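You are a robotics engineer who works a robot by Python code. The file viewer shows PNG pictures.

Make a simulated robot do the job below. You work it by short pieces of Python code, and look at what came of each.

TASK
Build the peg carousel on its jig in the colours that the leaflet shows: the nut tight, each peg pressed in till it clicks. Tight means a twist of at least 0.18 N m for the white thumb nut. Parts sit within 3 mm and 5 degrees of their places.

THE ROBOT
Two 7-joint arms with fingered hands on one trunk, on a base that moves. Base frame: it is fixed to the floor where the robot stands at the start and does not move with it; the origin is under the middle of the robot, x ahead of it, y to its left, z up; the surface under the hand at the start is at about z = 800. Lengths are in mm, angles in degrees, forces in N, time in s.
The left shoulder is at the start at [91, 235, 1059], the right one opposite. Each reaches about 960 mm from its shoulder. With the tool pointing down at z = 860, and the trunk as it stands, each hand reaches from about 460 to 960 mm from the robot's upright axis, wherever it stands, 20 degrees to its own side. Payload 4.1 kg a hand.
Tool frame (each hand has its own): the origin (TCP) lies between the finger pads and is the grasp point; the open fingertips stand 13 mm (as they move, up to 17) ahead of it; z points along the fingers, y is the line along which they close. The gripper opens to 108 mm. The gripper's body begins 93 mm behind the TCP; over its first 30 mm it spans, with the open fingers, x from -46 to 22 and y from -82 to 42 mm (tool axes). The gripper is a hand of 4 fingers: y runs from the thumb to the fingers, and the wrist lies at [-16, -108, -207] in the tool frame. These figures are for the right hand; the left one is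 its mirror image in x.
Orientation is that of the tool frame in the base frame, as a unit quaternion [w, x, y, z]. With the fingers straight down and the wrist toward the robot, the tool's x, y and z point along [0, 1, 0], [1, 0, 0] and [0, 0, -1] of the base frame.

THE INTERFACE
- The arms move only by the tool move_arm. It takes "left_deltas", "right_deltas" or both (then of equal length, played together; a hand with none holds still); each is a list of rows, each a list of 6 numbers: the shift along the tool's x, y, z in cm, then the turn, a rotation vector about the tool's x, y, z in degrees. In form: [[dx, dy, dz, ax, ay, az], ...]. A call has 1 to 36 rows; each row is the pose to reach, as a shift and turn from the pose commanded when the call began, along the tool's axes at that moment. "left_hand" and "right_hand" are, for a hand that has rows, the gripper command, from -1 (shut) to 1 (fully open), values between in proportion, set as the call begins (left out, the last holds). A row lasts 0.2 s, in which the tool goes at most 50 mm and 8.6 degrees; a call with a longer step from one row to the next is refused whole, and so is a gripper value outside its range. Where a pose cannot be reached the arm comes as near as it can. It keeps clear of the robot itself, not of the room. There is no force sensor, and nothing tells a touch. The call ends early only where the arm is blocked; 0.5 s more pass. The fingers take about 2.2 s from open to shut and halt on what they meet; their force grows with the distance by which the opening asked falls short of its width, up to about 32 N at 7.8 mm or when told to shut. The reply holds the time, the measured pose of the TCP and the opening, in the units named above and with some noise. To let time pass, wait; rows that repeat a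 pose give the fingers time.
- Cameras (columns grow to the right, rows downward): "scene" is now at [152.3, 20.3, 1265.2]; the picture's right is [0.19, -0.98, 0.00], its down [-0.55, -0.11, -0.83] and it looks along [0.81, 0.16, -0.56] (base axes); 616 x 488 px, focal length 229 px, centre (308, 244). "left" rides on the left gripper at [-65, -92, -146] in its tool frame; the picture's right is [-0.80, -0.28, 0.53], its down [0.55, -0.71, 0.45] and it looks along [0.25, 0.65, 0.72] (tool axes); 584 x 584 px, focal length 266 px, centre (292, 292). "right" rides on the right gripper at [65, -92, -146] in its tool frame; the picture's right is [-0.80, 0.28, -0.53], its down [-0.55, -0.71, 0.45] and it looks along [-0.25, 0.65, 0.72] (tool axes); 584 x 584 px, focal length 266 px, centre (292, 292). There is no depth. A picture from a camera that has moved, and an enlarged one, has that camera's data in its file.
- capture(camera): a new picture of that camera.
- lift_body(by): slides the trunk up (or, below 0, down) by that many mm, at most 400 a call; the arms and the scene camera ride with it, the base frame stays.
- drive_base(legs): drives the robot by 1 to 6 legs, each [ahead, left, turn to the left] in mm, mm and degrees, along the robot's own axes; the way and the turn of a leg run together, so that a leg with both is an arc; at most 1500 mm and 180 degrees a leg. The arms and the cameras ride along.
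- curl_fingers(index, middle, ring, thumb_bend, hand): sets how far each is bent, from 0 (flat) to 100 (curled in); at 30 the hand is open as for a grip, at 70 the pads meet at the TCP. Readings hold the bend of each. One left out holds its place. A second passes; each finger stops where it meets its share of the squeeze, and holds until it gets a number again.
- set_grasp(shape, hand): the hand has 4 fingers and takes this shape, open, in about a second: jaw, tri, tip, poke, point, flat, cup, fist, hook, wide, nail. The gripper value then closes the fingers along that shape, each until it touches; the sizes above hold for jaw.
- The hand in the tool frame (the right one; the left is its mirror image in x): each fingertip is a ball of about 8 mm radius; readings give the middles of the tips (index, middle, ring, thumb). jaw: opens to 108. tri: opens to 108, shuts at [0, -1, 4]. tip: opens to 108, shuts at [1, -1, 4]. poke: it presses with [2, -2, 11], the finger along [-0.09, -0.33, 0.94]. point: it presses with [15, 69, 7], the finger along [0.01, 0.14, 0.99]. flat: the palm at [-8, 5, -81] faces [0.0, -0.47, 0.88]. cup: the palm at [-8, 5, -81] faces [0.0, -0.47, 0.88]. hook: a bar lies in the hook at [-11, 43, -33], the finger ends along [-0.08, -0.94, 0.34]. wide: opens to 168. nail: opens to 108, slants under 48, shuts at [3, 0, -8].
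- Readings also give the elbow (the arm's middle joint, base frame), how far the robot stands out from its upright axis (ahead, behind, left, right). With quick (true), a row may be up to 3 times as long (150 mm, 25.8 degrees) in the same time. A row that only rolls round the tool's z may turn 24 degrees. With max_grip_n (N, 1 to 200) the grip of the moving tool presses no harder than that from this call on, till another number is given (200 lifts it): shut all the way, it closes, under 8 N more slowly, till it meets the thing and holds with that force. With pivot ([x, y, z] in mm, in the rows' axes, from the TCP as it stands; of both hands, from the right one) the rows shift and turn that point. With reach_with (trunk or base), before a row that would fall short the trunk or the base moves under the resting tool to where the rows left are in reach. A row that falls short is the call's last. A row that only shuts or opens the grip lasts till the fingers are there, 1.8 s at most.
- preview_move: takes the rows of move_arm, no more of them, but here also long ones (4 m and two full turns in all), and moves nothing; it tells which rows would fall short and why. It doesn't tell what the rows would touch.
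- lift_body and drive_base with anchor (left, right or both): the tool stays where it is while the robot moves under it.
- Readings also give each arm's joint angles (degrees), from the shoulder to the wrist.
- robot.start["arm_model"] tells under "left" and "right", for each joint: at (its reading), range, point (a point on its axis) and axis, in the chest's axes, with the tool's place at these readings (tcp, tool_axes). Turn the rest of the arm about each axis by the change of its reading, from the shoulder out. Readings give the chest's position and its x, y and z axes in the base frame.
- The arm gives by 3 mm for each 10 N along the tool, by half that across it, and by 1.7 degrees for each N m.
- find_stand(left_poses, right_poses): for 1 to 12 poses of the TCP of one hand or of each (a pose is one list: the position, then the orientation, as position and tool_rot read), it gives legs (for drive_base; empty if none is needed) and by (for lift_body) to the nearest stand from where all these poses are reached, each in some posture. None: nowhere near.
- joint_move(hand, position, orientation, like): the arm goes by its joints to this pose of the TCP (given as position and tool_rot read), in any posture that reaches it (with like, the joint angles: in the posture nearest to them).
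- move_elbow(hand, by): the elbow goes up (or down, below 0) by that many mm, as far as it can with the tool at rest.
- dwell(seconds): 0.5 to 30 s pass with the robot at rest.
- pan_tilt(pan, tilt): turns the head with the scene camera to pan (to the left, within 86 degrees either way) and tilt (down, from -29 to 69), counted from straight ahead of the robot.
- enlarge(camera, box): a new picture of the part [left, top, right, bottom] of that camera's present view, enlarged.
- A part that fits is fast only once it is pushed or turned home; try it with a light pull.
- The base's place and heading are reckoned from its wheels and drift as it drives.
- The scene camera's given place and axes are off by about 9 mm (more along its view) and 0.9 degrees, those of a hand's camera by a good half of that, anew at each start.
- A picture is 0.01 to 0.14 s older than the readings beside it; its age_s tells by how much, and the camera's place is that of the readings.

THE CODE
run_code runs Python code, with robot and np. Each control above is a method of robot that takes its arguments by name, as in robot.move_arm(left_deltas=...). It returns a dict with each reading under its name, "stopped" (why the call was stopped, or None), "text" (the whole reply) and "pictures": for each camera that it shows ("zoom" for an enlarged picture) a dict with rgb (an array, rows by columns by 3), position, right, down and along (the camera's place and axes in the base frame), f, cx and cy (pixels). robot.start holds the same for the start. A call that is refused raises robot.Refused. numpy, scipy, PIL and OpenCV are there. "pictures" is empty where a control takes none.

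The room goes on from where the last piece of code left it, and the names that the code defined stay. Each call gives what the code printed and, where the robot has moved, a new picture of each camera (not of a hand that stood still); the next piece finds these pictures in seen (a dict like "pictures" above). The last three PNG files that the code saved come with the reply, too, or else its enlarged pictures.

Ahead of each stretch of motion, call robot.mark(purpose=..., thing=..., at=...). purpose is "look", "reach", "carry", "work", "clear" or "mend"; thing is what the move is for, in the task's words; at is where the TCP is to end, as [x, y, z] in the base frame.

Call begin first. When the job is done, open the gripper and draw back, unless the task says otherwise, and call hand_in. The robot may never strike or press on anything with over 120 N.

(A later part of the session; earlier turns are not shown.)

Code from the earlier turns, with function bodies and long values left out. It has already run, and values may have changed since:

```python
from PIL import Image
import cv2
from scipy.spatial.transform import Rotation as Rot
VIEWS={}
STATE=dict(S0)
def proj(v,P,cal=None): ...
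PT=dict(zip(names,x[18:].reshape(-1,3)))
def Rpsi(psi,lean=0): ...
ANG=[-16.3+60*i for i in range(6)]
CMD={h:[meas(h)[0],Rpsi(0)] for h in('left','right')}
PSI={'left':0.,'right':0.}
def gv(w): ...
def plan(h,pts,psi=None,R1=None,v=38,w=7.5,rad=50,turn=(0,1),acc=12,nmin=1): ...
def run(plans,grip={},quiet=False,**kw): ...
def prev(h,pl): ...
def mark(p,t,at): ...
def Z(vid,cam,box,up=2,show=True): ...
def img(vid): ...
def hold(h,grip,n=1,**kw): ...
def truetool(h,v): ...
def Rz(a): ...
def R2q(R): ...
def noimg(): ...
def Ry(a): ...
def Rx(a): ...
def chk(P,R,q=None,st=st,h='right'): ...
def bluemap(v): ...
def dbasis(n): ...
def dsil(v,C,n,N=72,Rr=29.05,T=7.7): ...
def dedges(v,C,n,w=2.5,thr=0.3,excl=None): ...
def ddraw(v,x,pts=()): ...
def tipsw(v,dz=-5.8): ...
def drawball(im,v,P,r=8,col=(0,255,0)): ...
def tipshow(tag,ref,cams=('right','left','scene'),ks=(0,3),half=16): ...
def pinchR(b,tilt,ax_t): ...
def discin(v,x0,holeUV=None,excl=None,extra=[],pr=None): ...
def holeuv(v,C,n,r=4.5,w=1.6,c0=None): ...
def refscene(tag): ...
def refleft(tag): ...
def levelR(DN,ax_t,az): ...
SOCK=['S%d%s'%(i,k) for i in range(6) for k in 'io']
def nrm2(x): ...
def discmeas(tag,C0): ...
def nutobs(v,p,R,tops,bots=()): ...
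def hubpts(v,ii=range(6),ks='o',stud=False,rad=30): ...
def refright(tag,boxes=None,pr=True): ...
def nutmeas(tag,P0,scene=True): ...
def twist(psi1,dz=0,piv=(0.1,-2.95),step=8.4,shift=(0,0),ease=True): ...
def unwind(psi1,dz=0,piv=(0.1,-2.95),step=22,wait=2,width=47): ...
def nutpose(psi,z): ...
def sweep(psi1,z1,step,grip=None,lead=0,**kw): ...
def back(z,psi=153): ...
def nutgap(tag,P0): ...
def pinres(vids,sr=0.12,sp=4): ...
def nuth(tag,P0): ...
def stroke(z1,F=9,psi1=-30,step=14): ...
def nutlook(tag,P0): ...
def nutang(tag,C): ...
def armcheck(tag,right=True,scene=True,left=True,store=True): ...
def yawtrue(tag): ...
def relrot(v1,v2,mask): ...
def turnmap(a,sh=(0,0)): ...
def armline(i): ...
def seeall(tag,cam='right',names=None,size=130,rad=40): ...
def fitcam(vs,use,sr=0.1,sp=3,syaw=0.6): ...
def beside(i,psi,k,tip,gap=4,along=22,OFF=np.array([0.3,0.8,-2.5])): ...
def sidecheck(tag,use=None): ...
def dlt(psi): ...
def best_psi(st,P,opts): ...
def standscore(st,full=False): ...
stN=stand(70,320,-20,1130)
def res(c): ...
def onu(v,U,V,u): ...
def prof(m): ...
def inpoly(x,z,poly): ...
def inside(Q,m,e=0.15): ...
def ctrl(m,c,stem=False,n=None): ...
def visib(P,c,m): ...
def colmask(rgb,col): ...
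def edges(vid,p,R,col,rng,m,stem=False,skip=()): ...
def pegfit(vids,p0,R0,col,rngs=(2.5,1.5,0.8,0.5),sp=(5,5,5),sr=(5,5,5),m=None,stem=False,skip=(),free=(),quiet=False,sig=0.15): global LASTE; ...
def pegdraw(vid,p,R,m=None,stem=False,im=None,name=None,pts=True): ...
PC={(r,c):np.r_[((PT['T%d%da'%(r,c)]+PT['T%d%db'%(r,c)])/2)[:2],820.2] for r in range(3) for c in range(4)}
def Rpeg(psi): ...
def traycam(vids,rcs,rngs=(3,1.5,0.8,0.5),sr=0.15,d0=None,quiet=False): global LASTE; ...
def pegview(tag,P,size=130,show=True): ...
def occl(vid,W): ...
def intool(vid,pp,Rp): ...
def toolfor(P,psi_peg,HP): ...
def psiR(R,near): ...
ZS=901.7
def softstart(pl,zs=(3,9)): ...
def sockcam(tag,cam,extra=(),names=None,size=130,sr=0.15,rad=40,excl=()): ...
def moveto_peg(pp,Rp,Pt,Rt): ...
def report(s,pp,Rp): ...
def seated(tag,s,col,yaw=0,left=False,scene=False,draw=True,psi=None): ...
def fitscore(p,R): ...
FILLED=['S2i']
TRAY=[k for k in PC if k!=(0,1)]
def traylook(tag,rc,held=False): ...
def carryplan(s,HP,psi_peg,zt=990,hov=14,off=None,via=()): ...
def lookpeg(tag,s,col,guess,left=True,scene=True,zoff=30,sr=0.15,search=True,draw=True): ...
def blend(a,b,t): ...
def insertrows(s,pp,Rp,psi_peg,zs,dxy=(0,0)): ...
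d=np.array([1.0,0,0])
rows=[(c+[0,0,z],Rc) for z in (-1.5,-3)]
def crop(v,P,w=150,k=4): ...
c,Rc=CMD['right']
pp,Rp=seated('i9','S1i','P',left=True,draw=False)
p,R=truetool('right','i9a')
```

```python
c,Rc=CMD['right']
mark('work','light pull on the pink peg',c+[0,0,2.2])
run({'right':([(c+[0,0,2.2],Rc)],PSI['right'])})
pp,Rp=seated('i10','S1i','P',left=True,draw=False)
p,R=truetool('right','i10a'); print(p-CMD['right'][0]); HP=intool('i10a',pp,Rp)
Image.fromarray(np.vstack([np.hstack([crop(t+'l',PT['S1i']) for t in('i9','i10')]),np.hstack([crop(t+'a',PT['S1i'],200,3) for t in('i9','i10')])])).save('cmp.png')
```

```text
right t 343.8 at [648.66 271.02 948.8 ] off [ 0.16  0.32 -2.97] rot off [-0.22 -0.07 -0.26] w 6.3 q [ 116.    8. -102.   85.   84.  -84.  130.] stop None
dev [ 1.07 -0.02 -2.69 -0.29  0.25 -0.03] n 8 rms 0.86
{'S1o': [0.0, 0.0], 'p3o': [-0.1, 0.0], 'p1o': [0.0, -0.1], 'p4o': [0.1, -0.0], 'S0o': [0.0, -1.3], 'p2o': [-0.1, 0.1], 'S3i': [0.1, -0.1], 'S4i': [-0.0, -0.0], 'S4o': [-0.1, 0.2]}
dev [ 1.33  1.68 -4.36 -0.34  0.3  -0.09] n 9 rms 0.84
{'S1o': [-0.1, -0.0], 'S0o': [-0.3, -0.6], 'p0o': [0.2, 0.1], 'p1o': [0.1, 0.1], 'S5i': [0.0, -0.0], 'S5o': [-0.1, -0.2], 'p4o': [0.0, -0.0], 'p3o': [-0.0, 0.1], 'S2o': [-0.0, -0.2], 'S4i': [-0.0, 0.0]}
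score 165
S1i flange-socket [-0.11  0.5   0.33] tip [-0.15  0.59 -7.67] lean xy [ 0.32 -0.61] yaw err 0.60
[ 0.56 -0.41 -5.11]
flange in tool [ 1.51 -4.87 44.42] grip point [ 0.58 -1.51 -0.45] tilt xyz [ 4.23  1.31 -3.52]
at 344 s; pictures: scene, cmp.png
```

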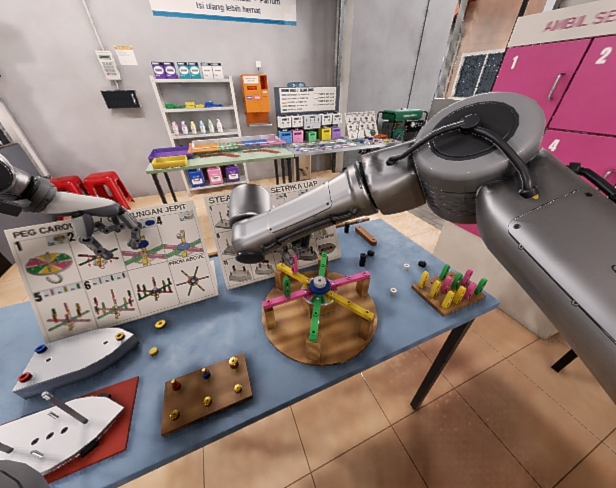

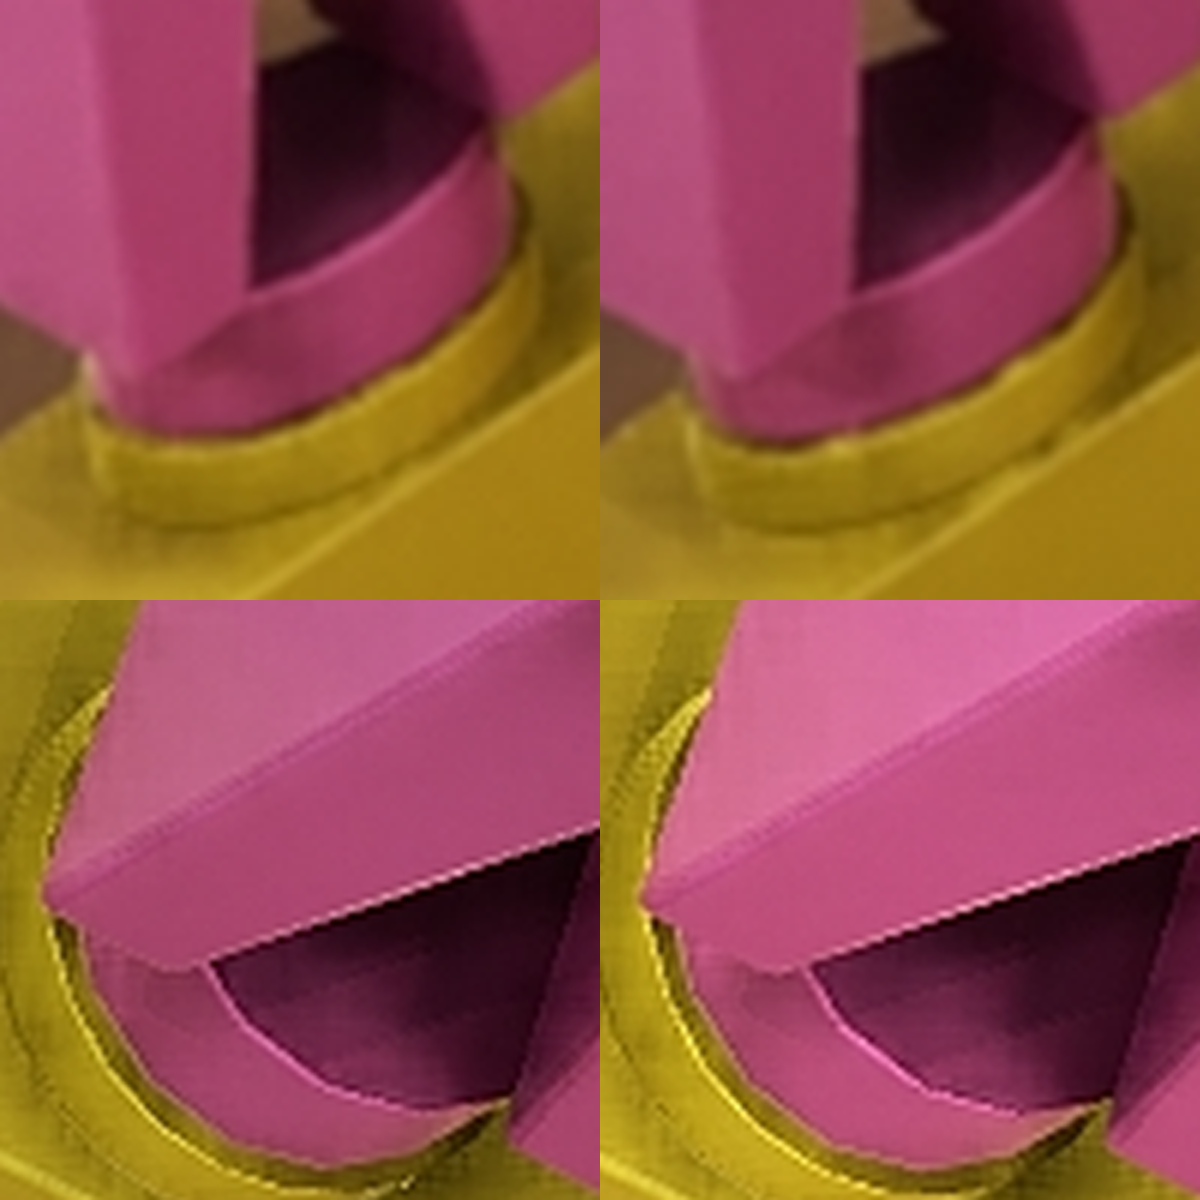

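```python
HPN=(np.array([0.75,-4.27,44.4]),HP[1].copy()); HPN=(HPN[0],Rot.from_rotvec(np.radians([3.5,0.45,-3.0])).as_matrix()@np.diag([-1,1,-1.]))
def offtray(rc): return np.array([-1.5,0.5-0.3*rc[1],-2.0])
def reachplan(rc,zt=1000,down=2.2,via=()):
    c,Rc=CMD['right']; T=PC[rc]-Rpsi(13.7)@np.array([0.3,-1.8,0]); T[2]=864.4; G=T-offtray(rc)
    c1=c-[0,0,down]; keep=CMD['right']; CMD['right']=[c1+[0,0,22],Rc]
    a=plan('right',[[c1[0],c1[1],zt]]+[list(v) for v in via]+[[G[0],G[1],zt-15],[G[0],G[1],897]],13.7,v=42,acc=14,rad=45,turn=(0.08,0.8))
    CMD['right']=keep
    tail=[(np.r_[G[:2],G[2]+z],Rpsi(13.7)) for z in (20,10,3,0)]
    mid=[q for q in a[0] if q[0][2]>c1[2]+30 or np.linalg.norm((q[0]-c1)[:2])>30]
    mid=[q for q in mid if not(np.linalg.norm((q[0]-G)[:2])<5 and q[0][2]<G[2]+33)]
    return ([(c1,Rc)]*2+[(c1+[0,0,z],Rc) for z in (2,9,22)]+mid+tail,13.7),T
FILLED.append('S1i'); rc=(0,0)
pl,T=reachplan(rc); print(np.array([p for p,R in pl[0]]).round(0).T); prev('right',pl)
```

```text
[[ 649.  649.  649.  649.  649.  648.  644.  640.  636.  633.  630.  626.  623.  620.  616.  611.  609.  609.  609.  609.  609.  609.  609.]
 [ 271.  271.  271.  271.  271.  261.  229.  189.  151.  117.   85.   54.   21.  -14.  -54.  -94. -120. -122. -122. -122. -122. -122. -122.]
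 [ 950.  950.  952.  959.  972.  994.  998.  997.  995.  994.  993.  992.  990.  989.  988.  984.  956.  923.  904.  886.  876.  869.  866.]]
23 rows; every row is in reach
right fingertips at the last pose, as now bent (base frame): [[613.0, -114.0, 861.0], [604.0, -128.0, 928.0], [605.0, -146.0, 936.0], [592.0, -120.0, 863.0]]
at 344 s; pictures: scene
```

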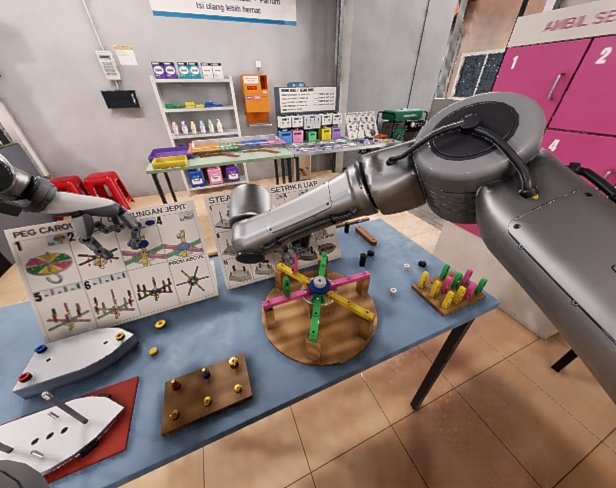

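```python
def release_reach(pl,T,old,new):
    mark('clear',old,pl[0][5][0]); mark('reach',new,T)
    run({'right':pl},{'right':gv(21)}); print(STATE['right_fingertips'])
release_reach(pl,T,'pink peg','yellow peg for the inner socket of a green arm')
pp,Rp,hp=traylook('j1',rc)
```

```text
right t 349.0 at [ 607.49 -120.28  865.2 ] off [-1.11  1.35 -1.2 ] rot off [-0.11  0.23 -0.27] w 20.4 q [  95.   61. -112.  100.   76.  -24.   38.] stop None
[[-0.5, 17.5, 5.2], [-9.4, -3.9, -50.9], [-27.0, -7.6, -59.3], [-2.0, -19.6, 3.6]]
traycam dev [-0.19  0.2  -0.68 -0.07 -0.02  0.11] n [141, 165, 156, 70, 74, 76, 97] med 0.11
true-cmd [-1.18  1.58 -1.8 ]
score 121 peg moved [-0.05  0.   -0.11]
flange in tool [-0.57 -2.22 44.53] grip point [-0.75 -2.31 -0.47] tilt xyz [-0.12  0.23 -0.43]
at 349 s; pictures: scene, right, j1a.png
```

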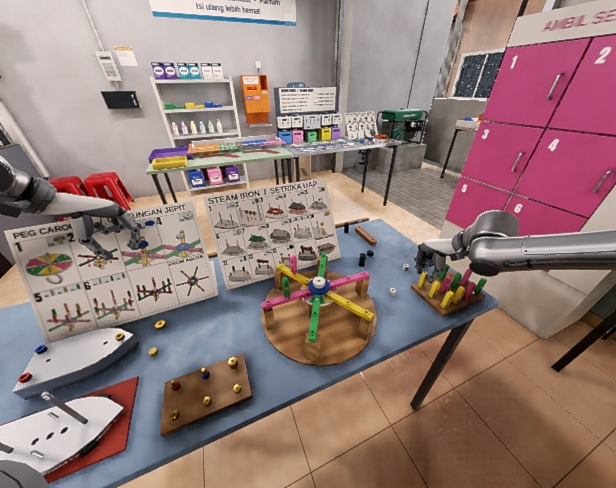

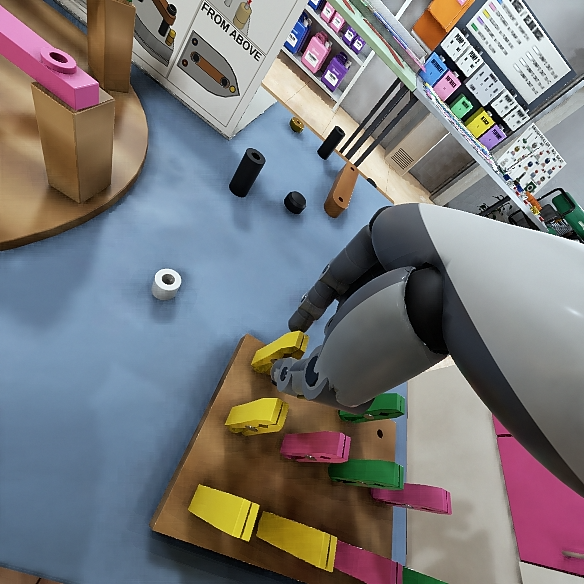

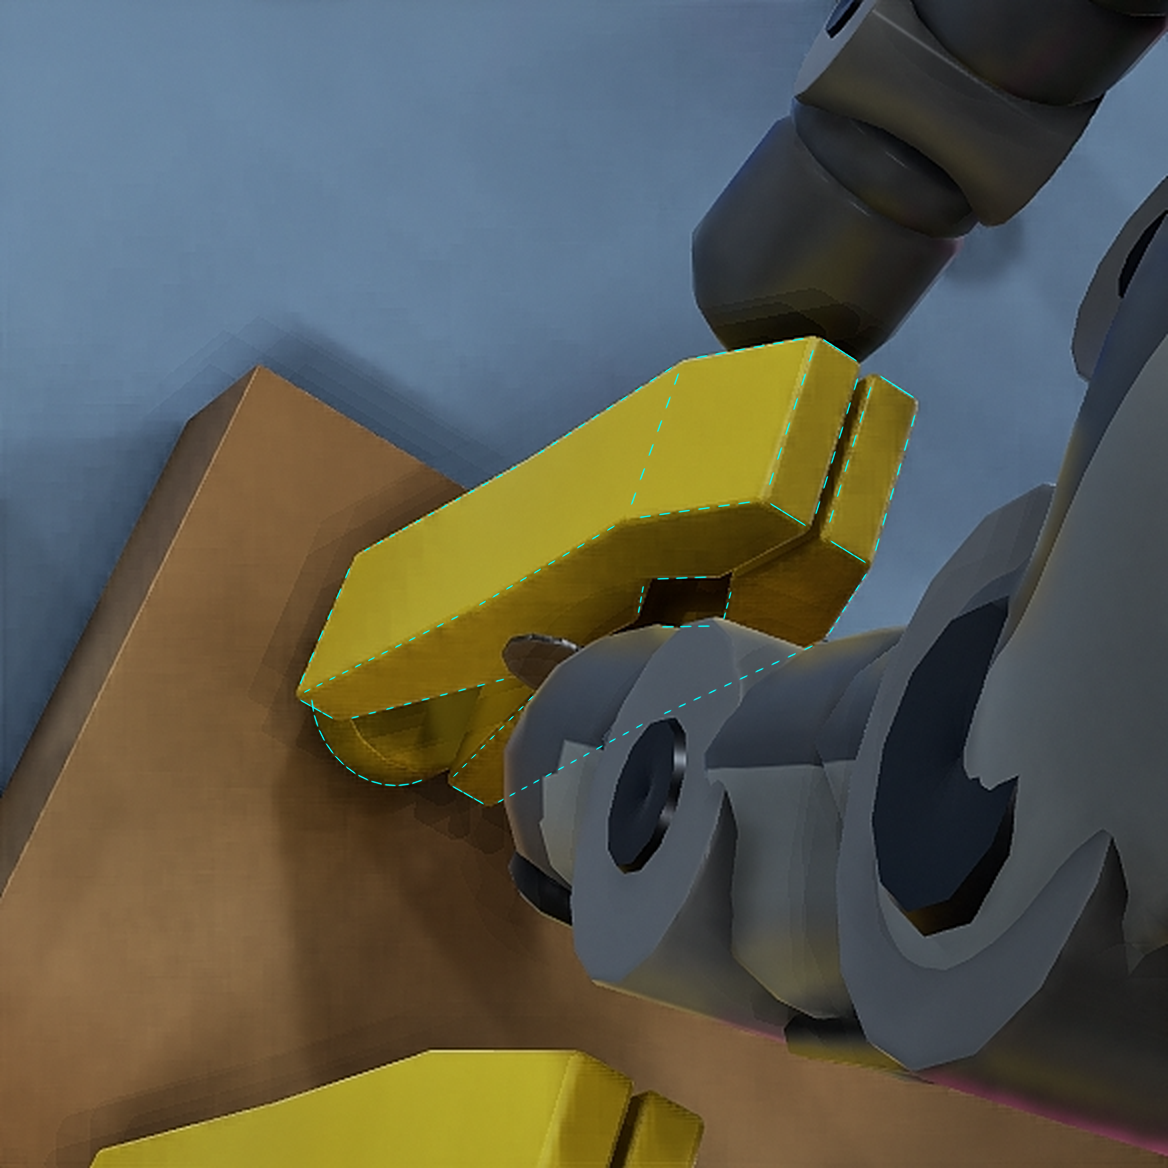

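```python
def pinch(tag,rc,name):
    hold('right',-1,1,max_grip_n=20)
    pp,Rp,hp=traylook(tag,rc,held=True); TRAY.remove(rc)
    p,R=truetool('right',tag+'a'); a=HPN[0].copy(); a[2]=p[2]-820.2+0.1; a[0]+=hp[0][0]-0.39
    return (a,HPN[1])
HP=pinch('j2',rc,'yellow peg'); print(HP[0])
OFFC=np.array([0.8,1.0,-2.5])
pl,H_=carryplan('S3i',HP,ANG[3]-90,zt=985,hov=12.5); print(np.array([p for p,R in pl[0]]).round(0).T); prev('right',pl)
chk(H_,pl[0][-1][1],q=np.array(STATE['right_joint angles']),st=stN); noimg()
```

```text
right t 350.5 at [ 607.59 -120.38  865.2 ] off [-1.01  1.25 -1.2 ] rot off [-0.11  0.23 -0.27] w 7.5 q [  95.   61. -112.  100.   76.  -24.   38.] stop None
[[1.1, 10.2, 4.0], [-9.3, -3.7, -56.9], [-26.8, -7.9, -66.2], [0.9, -11.9, 3.2]] [68.0, 97.0, 99.0, 67.0]
traycam dev [ 0.15  0.27 -1.01 -0.12  0.    0.01] n [165, 159, 83, 132, 80, 101] med 0.11
true-cmd [-0.86  1.25 -2.13]
score 100 peg moved [-0.14  0.11 -0.  ]
flange in tool [-0.02 -2.49 44.08] grip point [-0.03 -0.94 -0.89] tilt xyz [ 1.97  0.05 -2.37]
[ 0.34 -4.27 44.17]
[[ 609.  609.  609.  609.  609.  603.  592.  580.  569.  559.  548.  537.  525.  512.  503.  496.  495.  495.]
 [-122. -122. -122. -122. -121. -105.  -68.  -30.    4.   37.   70.  107.  146.  184.  215.  236.  239.  239.]
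 [ 869.  875.  885.  909.  942.  976.  986.  986.  987.  987.  988.  988.  989.  989.  988.  979.  966.  961.]]
18 rows; every row is in reach
right fingertips at the last pose, as now bent (base frame): [[494.0, 252.0, 956.0], [497.0, 232.0, 1016.0], [512.0, 222.0, 1025.0], [487.0, 231.0, 955.0]]
err 0.0 marg 24 [ 94.  44. -84. 120.  90. -37.   7.] elbow [ 443. -361.   92.]
at 351 s; pictures: scene, right, j2a.png, none.png
```

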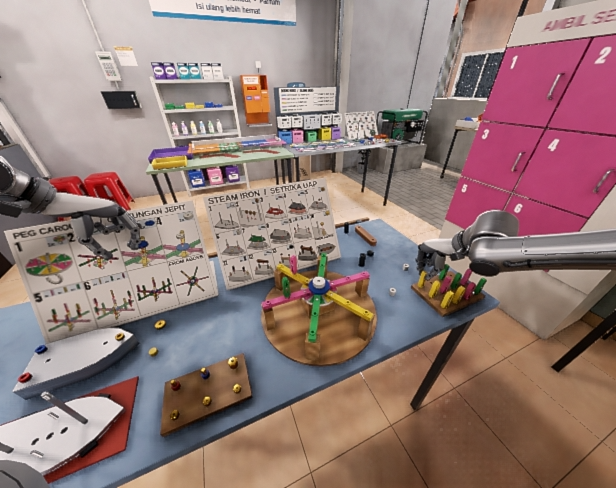

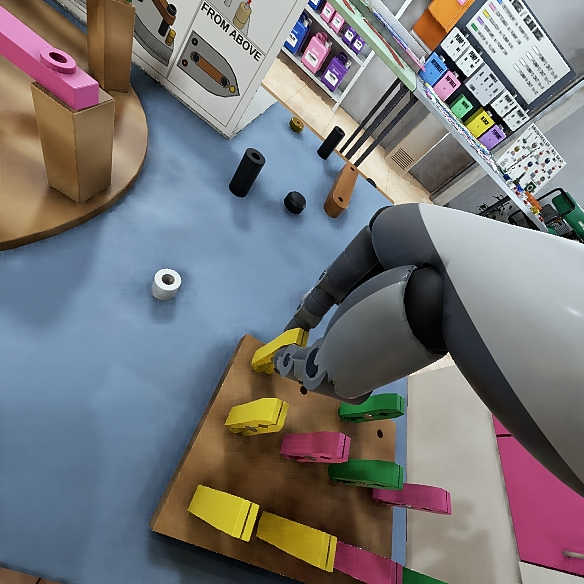

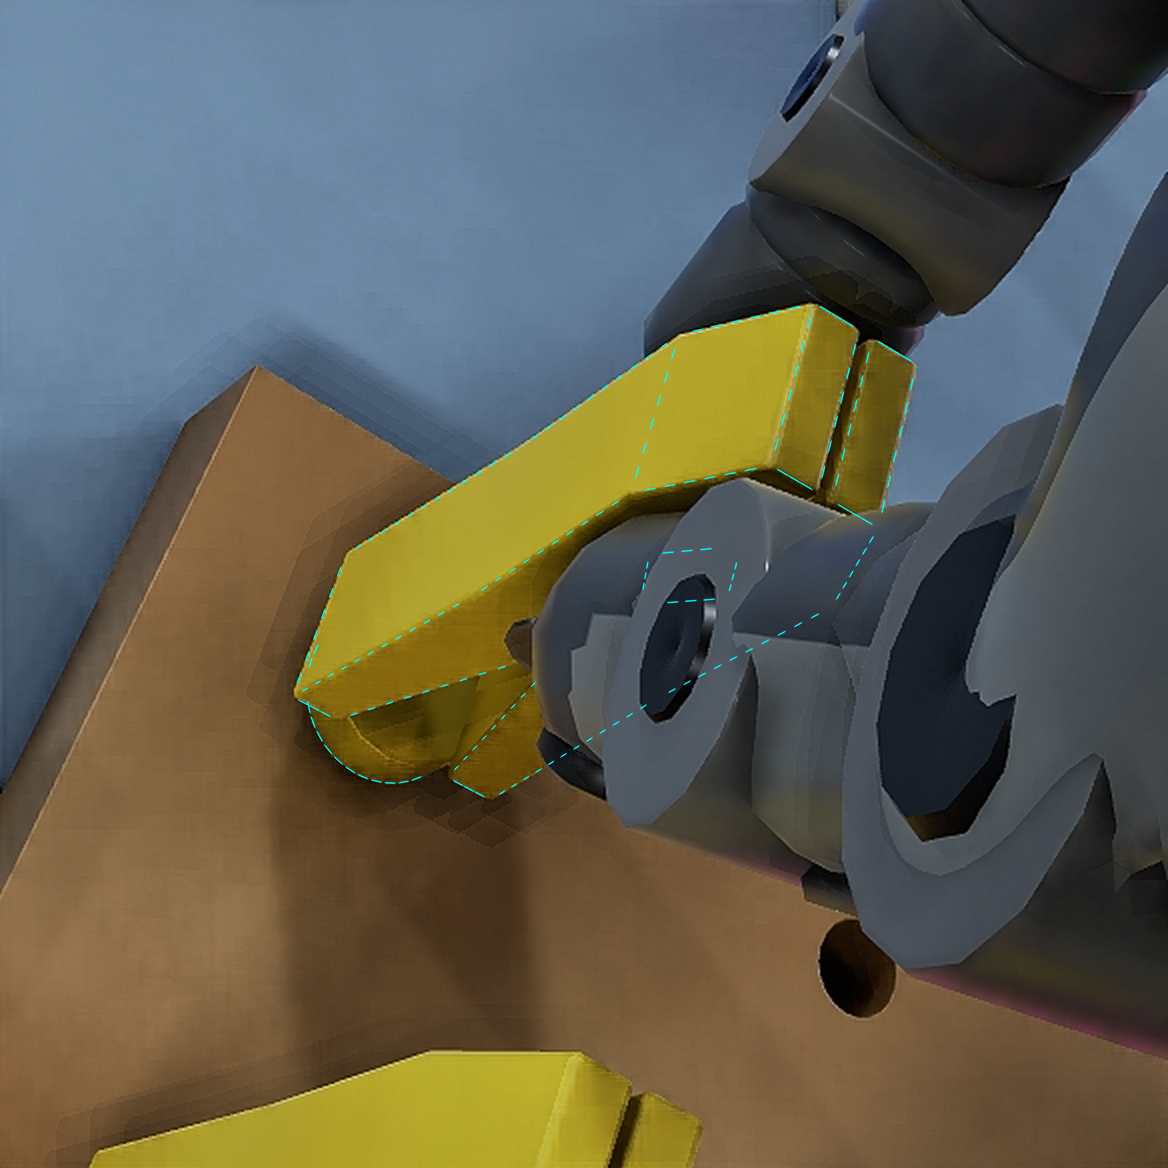

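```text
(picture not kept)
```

```python
import io,contextlib
def quietly(f,*a,**k):
    b=io.StringIO()
    with contextlib.redirect_stdout(b): r=f(*a,**k)
    print('\n'.join(l for l in b.getvalue().split('\n') if l and not l.startswith('{'))); return r
def sheet(tag,s,name='sheet'):
    ims=[]
    for k in 'asl':
        v=tag+k
        if v in VIEWS:
            try: im=np.array(Image.open(v+'.png'))
            except Exception: im=img(v)
            q=proj(v,PT[s]+[0,0,28]); w=dict(a=820,s=420,l=760)[k]; x0=int(np.clip(q[0]-w/2,0,im.shape[1]-w)); y0=int(np.clip(q[1]-w/2,0,im.shape[0]-w))
            ims.append(cv2.resize(im[y0:y0+w,x0:x0+w],(640,640),interpolation=cv2.INTER_AREA if w>640 else cv2.INTER_CUBIC))
    for i in range(2): Image.fromarray(np.zeros((4,4,3),np.uint8)).save('none%d.png'%i)
    Image.fromarray(np.hstack(ims)).save(name+'.png')
mark('carry','yellow peg to the inner socket of a green arm',H_)
run({'right':pl})
print(STATE['right_fingertips'])
pp,Rp,HP=quietly(lookpeg,'j3','S3i','Y',HP); sheet('j3','S3i')
```

```text
right t 354.6 at [496.39 240.56 958.2 ] off [ 1.22  1.69 -2.83] rot off [-0.24  0.34 -0.3 ] w 7.5 q [109.  45. -99. 122.  99. -24.   7.] stop None
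[[2.9, 9.6, 4.3], [-8.9, -3.6, -62.7], [-26.1, -4.1, -71.0], [0.9, -11.9, 3.2]]
dev [-3.17  0.74 -0.58  0.03 -0.05 -0.07] n 9 rms 0.4
dev [-1.99 -0.1   1.22 -0.   -0.02 -0.03] n 6 rms 0.27
dev [-1.5  -0.11 -0.85  0.01 -0.1  -0.01] n 9 rms 1.19
single view score 106
S3i flange-socket [-2.03  2.56 11.83] tip [-2.03  2.66  3.83] lean xy [-0.04 -0.69] yaw err -0.23
pegfit n [117, 136, 1] med 0.05 dx [-0.18 -0.26  0.51  0.15 -0.09 -0.1 ] sd [0.05 0.06 0.11 0.07 0.06 0.25] {}
score 225
flange in tool [ 0.29 -3.01 43.63] grip point [ 0.06 -1.12 -1.33] tilt xyz [ 2.4   0.35 -3.05]
S3i flange-socket [-2.28  2.36 12.34] tip [-2.26  2.47  4.34] lean xy [-0.17 -0.81] yaw err -0.33
true-cmd [-1.73  2.39 -3.28]
at 355 s; pictures: scene, right, j3s.png, j3a.png, sheet.png
```

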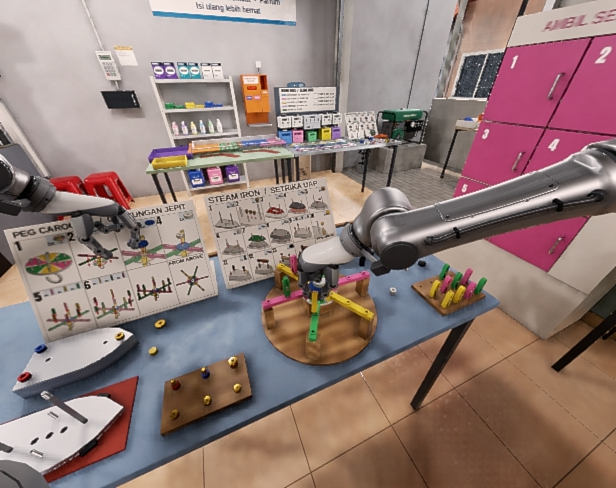

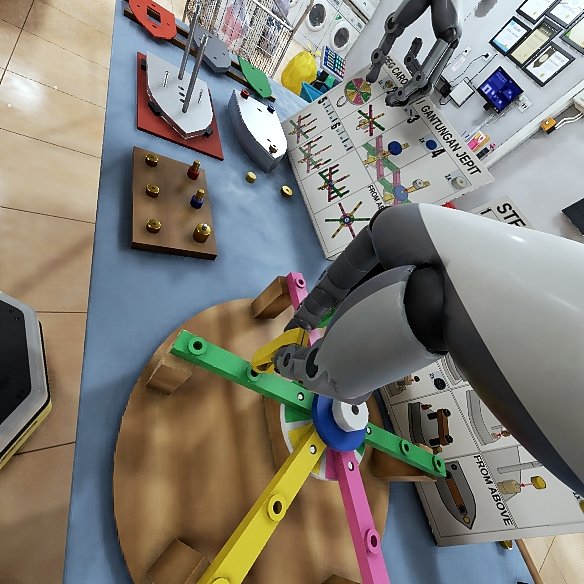

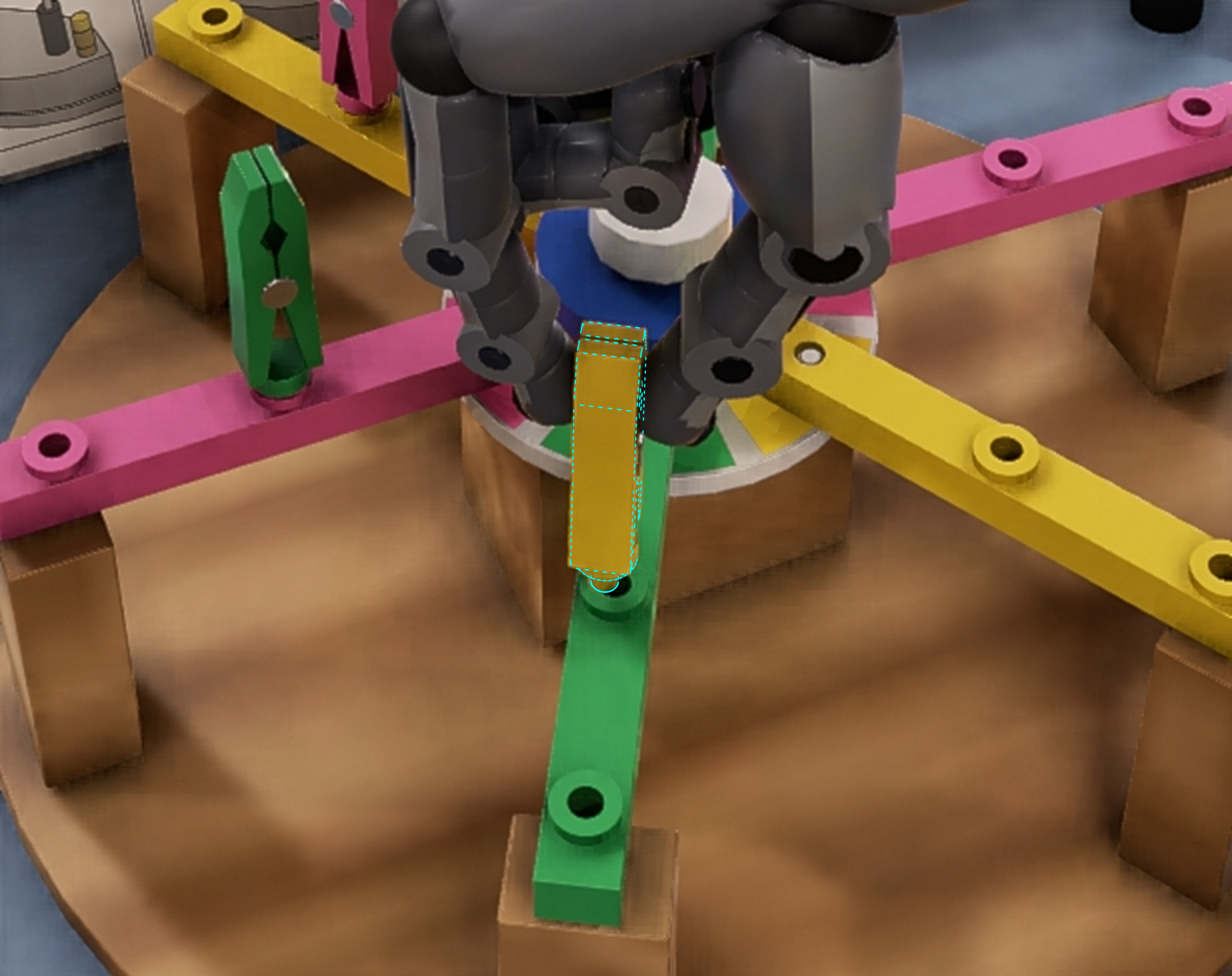

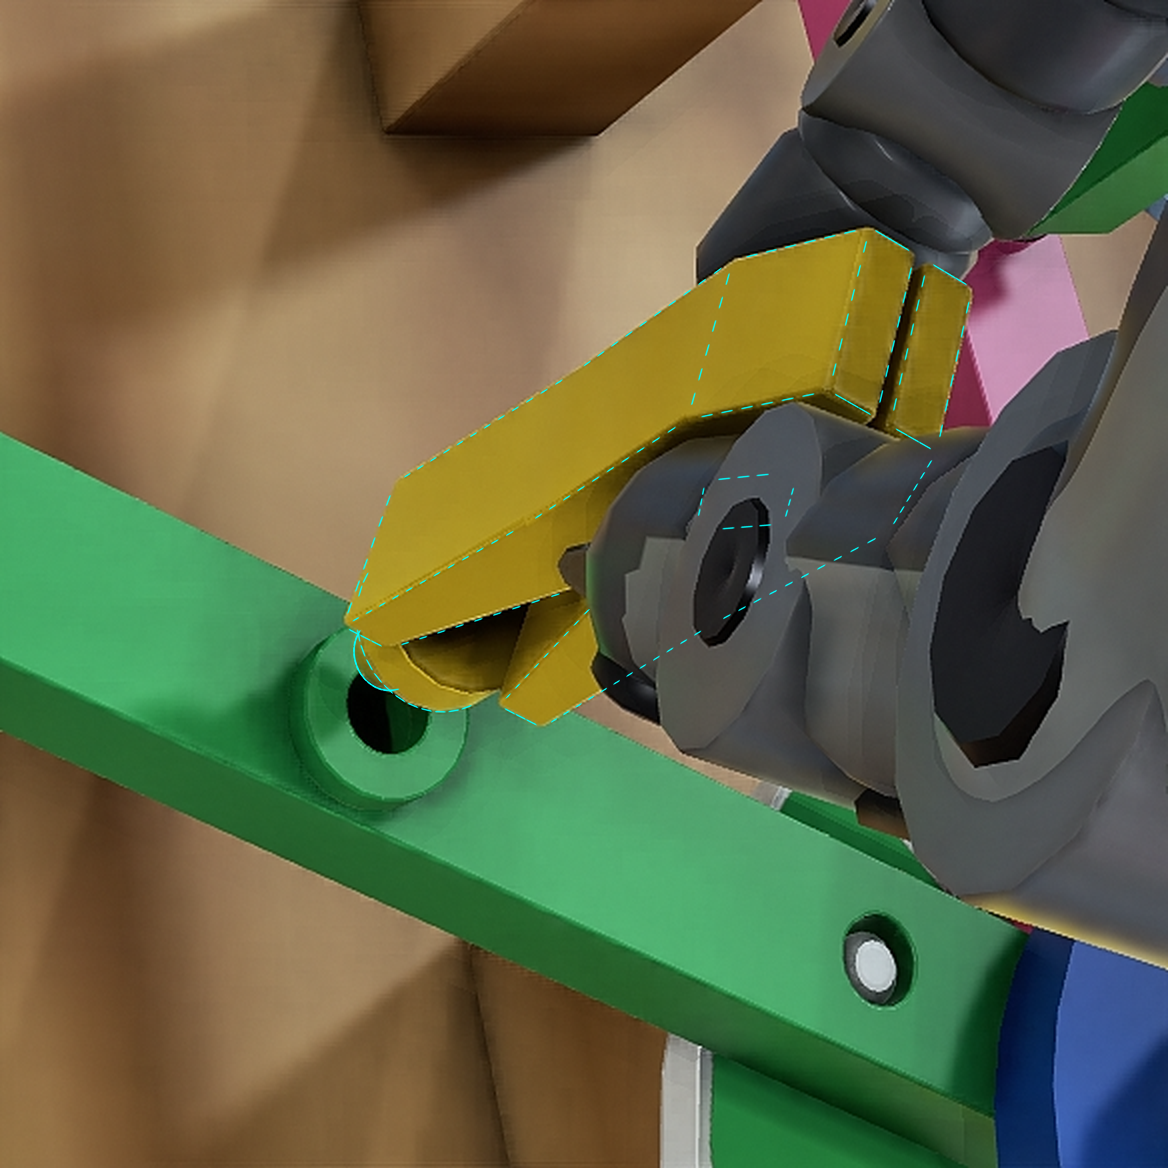

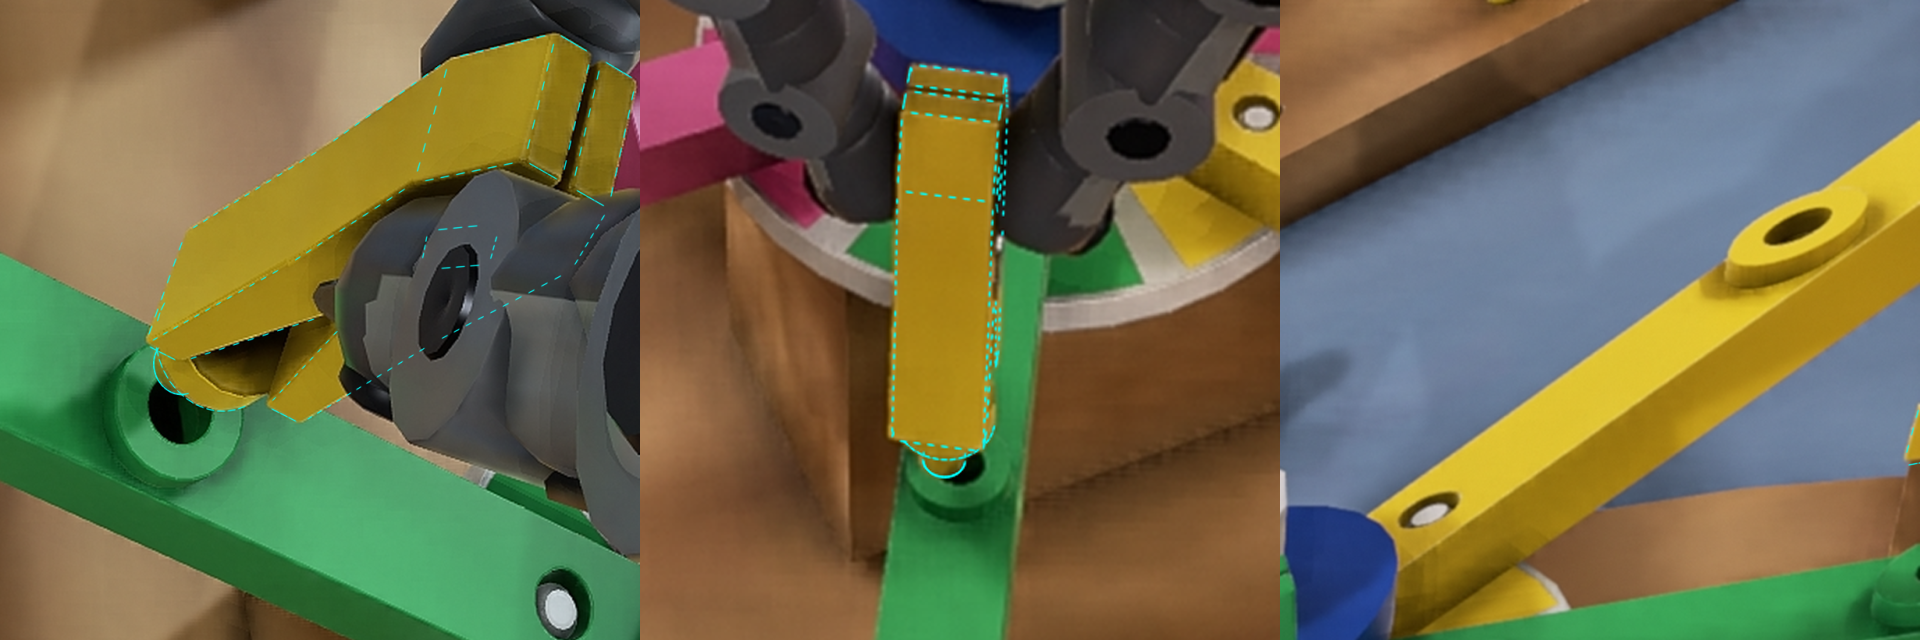

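```python
def overhole(s,pp,Rp,psi_peg,name,z=10.4,gain=1.0,rot=1.0):
    Rt=blend((pp,Rp),(pp,Rpeg(psi_peg)),rot)[1]; tip=pp-8*Rp[:,2]; e=(tip-PT[s])*(1-gain); e[2]=z-8
    A=moveto_peg(pp,Rp,PT[s]+e+8*Rt[:,2],Rt)
    mark('carry',name,A[0]); run({'right':([blend(CMD['right'],A,0.6),A],psiR(A[1],PSI['right']))})
overhole('S3i',pp,Rp,ANG[3]-90,'yellow peg over its socket',gain=0.85)
pp,Rp,HP=quietly(lookpeg,'j4','S3i','Y',HP,left=False,search=False); sheet('j4','S3i')
```

```text
right t 355.5 at [497.09 238.86 956.4 ] off [-0.17  1.31 -2.7 ] rot off [ 0.11  0.24 -0.28] w 7.5 q [109.  45. -98. 121. 100. -25.   4.] stop None
dev [-1.08  0.9   0.23 -0.01  0.01  0.09] n 9 rms 0.4
dev [-1.86 -0.27  1.1   0.01 -0.02 -0.01] n 7 rms 0.31
single view score 105
S3i flange-socket [ 0.2   0.75 10.81] tip [0.18 0.78 2.81] lean xy [ 0.12 -0.19] yaw err 0.00
pegfit n [121, 157] med 0.05 dx [-0.14 -0.2   0.42  0.15 -0.08  0.03] sd [0.05 0.06 0.12 0.07 0.06 0.27] {}
score 230
flange in tool [ 0.31 -3.04 43.6 ] grip point [ 0.07 -1.14 -1.36] tilt xyz [ 2.41  0.37 -2.89]
S3i flange-socket [ 0.01  0.6  11.23] tip [0.01 0.65 3.23] lean xy [-0.  -0.3] yaw err 0.03
true-cmd [-1.39  2.35 -2.5 ]
at 356 s; pictures: scene, j4s.png, j4a.png, sheet.png
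```

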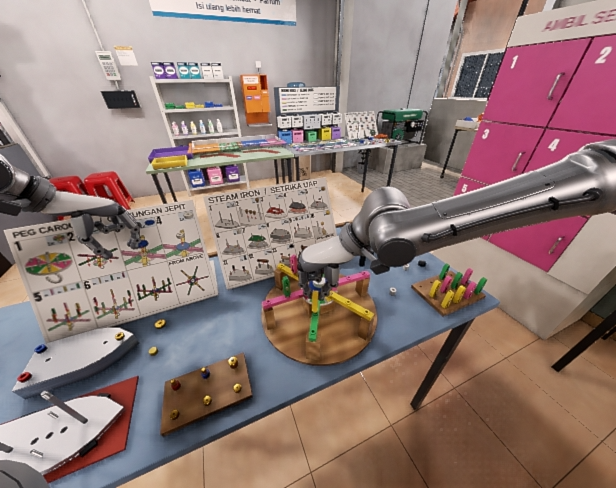

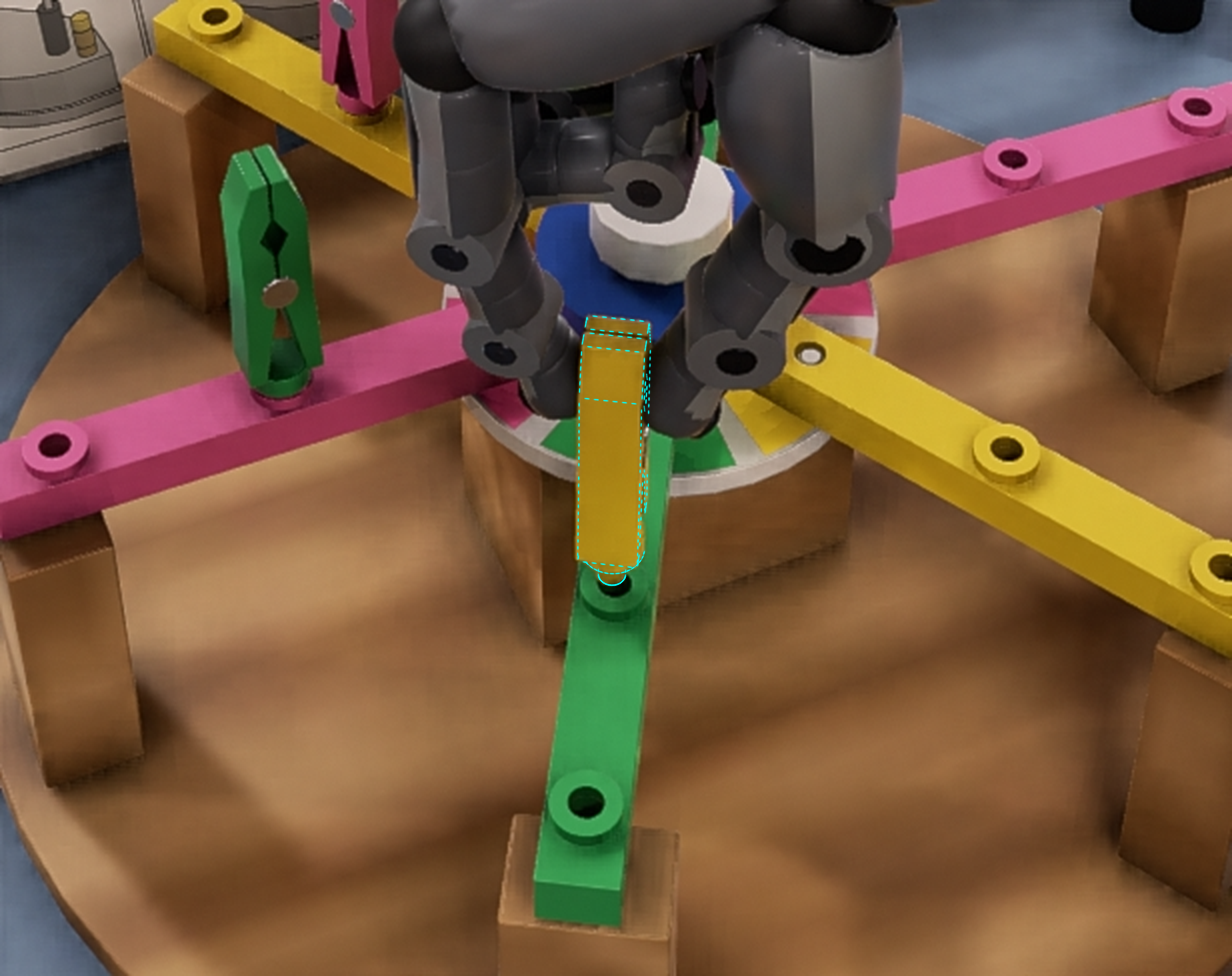

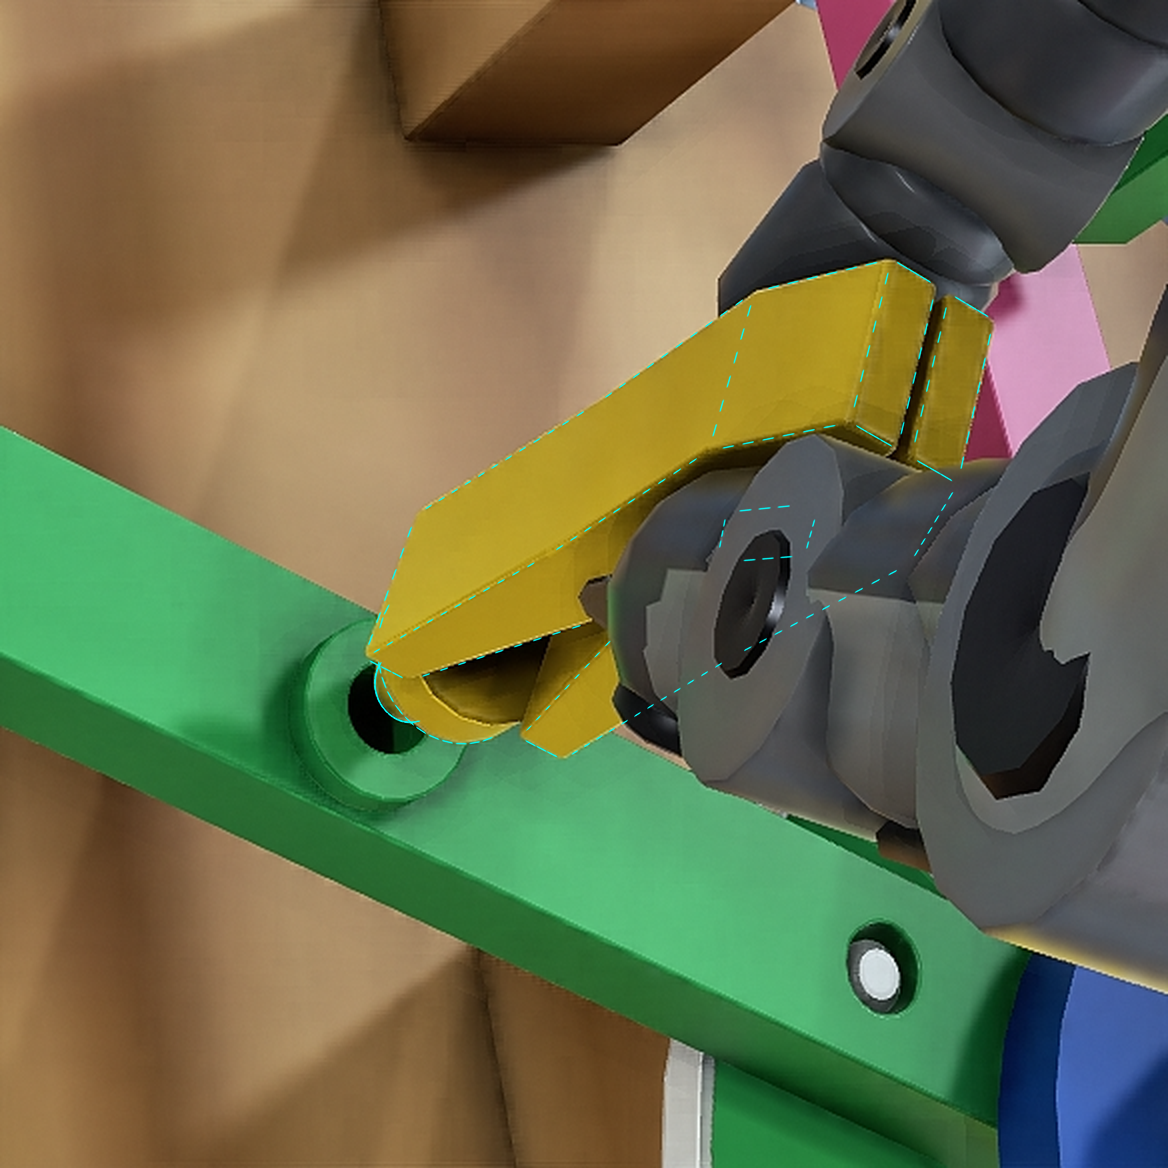

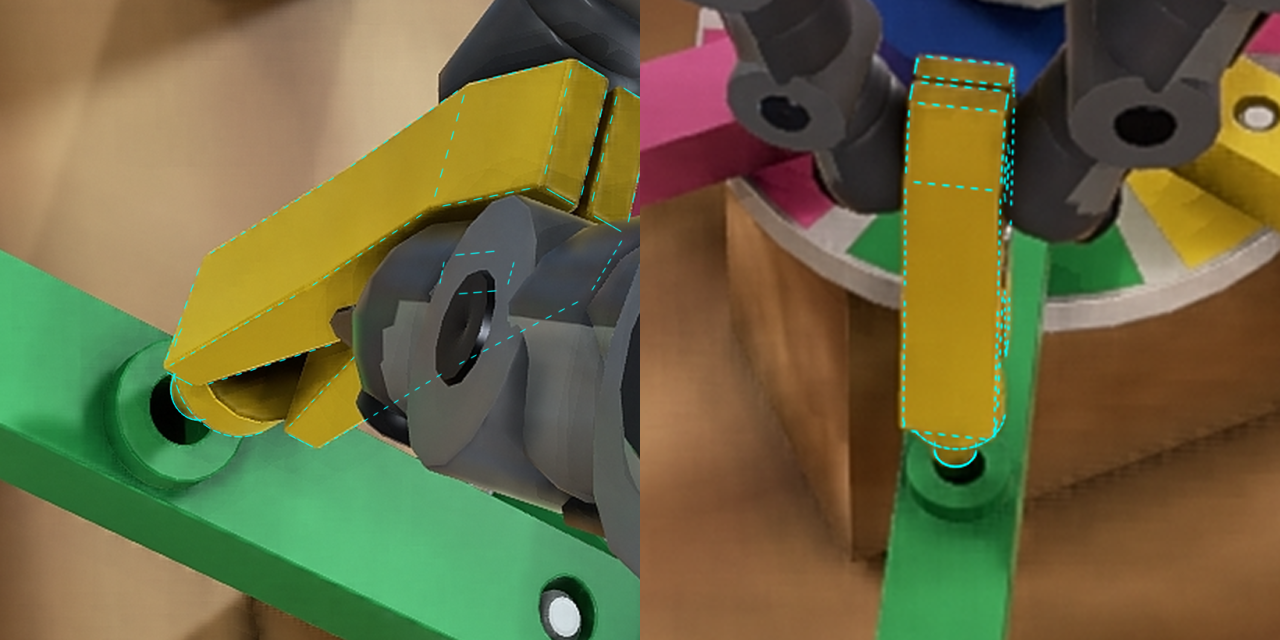

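```python
def tocatch(s,pp,Rp,name,d=(0,0),zend=4.5):
    c,Rc=CMD['right']; tip=pp-8*Rp[:,2]; e=np.r_[(PT[s]-tip)[:2]+d,0]; z0=pp[2]-ZS
    zs=[z for z in (10.4,9.0,7.0) if z<z0-0.3]+[zend]
    rows=[(c+e+[0,0,z-z0],Rc) for z in zs]
    mark('work',name,rows[-1][0]); run({'right':(rows,PSI['right'])}); global ZCMD; ZCMD=zend
def presspull(s,pp,Rp,name,psi_peg,deep=-7.0,up=3.8):
    c,Rc=CMD['right']; e=np.r_[-Rp[:2,2]*45*0.8-(pp-PT[s])[:2]*0.5,0]; ya=(np.degrees(np.arctan2(Rp[1,0],Rp[0,0]))-(psi_peg-90)+90)%180-90
    D=Rz(-ya) if abs(ya)>1 else np.eye(3)
    rows=[(c+e+[0,0,z-ZCMD],D@Rc) for z in (2.5,-1,-4.5,deep,deep,-2,up)]
    mark('work',name,rows[3][0]); run({'right':(rows,psiR(D@Rc,PSI['right']))})
def checkseat(tag,s,col,left=True,scene=True):
    ex=[s,'S0o']+FILLED
    sockcam(tag+'R','right',excl=ex,sr=1); q=proj(tag+'R',PT[s]+[0,0,30]); Z(tag+'a','right',[q[0]-55,q[1]-55,q[0]+55,q[1]+55],show=False); vs=[tag+'a']
    if scene:
        try:
            sockcam(tag+'S','scene',size=103,names=SOCK+['p%do'%i for i in range(6)],excl=ex,sr=1); q=proj(tag+'S',PT[s]+[0,0,30]); Z(tag+'s','scene',[q[0]-51,q[1]-41,q[0]+52,q[1]+41],show=False); vs.append(tag+'s')
        except ValueError: print('scene: no sockets in sight')
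    if left:
        try:
            sockcam(tag+'L','left',size=110,rad=60,excl=ex,sr=1); q=proj(tag+'L',PT[s]+[0,0,30]); x0=min(q[0]-55,474); y0=max(q[1]-55,0); Z(tag+'l','left',[x0,y0,x0+110,y0+110],show=False); vs.append(tag+'l')
        except ValueError: print('left: no sockets in sight')
    p,R=truetool('right',tag+'a'); best=None; i=int(s[1])
    for P0,R0 in [(PT[s]+[0,0,0.3],Rpeg(ANG[i]-90)),(p+R@HP[0],R@HP[1])]:
        pp,Rp=pegfit(vs,P0,R0,col,rngs=(1.5,1,0.7,0.5),sp=(1,1,2),sr=(2,2,5),quiet=True); sc=fitscore(pp,Rp)
        if best is None or sc>best[0]: best=(sc,pp,Rp)
    sc,pp,Rp=best; print('score',sc); report(s,pp,Rp); intool(tag+'a',pp,Rp); print('hand-cmd, carousel frame',(p-CMD['right'][0]).round(2))
    for v in vs: pegdraw(v,pp,Rp,pts=False)
    return pp,Rp
tocatch('S3i',pp,Rp,'yellow peg into its socket',d=(0.05,-0.05))
pp,Rp,HP=quietly(lookpeg,'j5','S3i','Y',HP,left=False,search=False,draw=False); noimg()
```

```text
right t 356.7 at [497.89 239.06 951.4 ] off [ 0.59  2.2  -0.99] rot off [ 0.2   0.11 -0.05] w 7.2 q [108.  45. -99. 121.  99. -25.   5.] stop None
dev [-1.56  1.06  0.71 -0.12  0.21 -0.09] n 9 rms 0.45
dev [-0.9  -0.11  1.95 -0.02  0.09 -0.01] n 6 rms 0.25
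single view score 88
S3i flange-socket [ 0.01 -0.2   6.81] tip [ 0.03 -0.27 -1.19] lean xy [-0.16  0.44] yaw err -0.80
pegfit n [112, 154] med 0.05 dx [ 0.08  0.08 -0.22 -0.12  0.02  0.19] sd [0.05 0.07 0.12 0.07 0.06 0.3 ] {}
score 217
flange in tool [ 0.04 -3.47 43.22] grip point [ 0.15 -1.   -1.71] tilt xyz [ 3.15 -0.08 -2.21]
S3i flange-socket [ 0.11 -0.15  6.59] tip [ 0.13 -0.23 -1.41] lean xy [-0.11  0.55] yaw err -0.61
true-cmd [-1.38  2.82 -0.79]
at 357 s; pictures: scene, right, none.png
```

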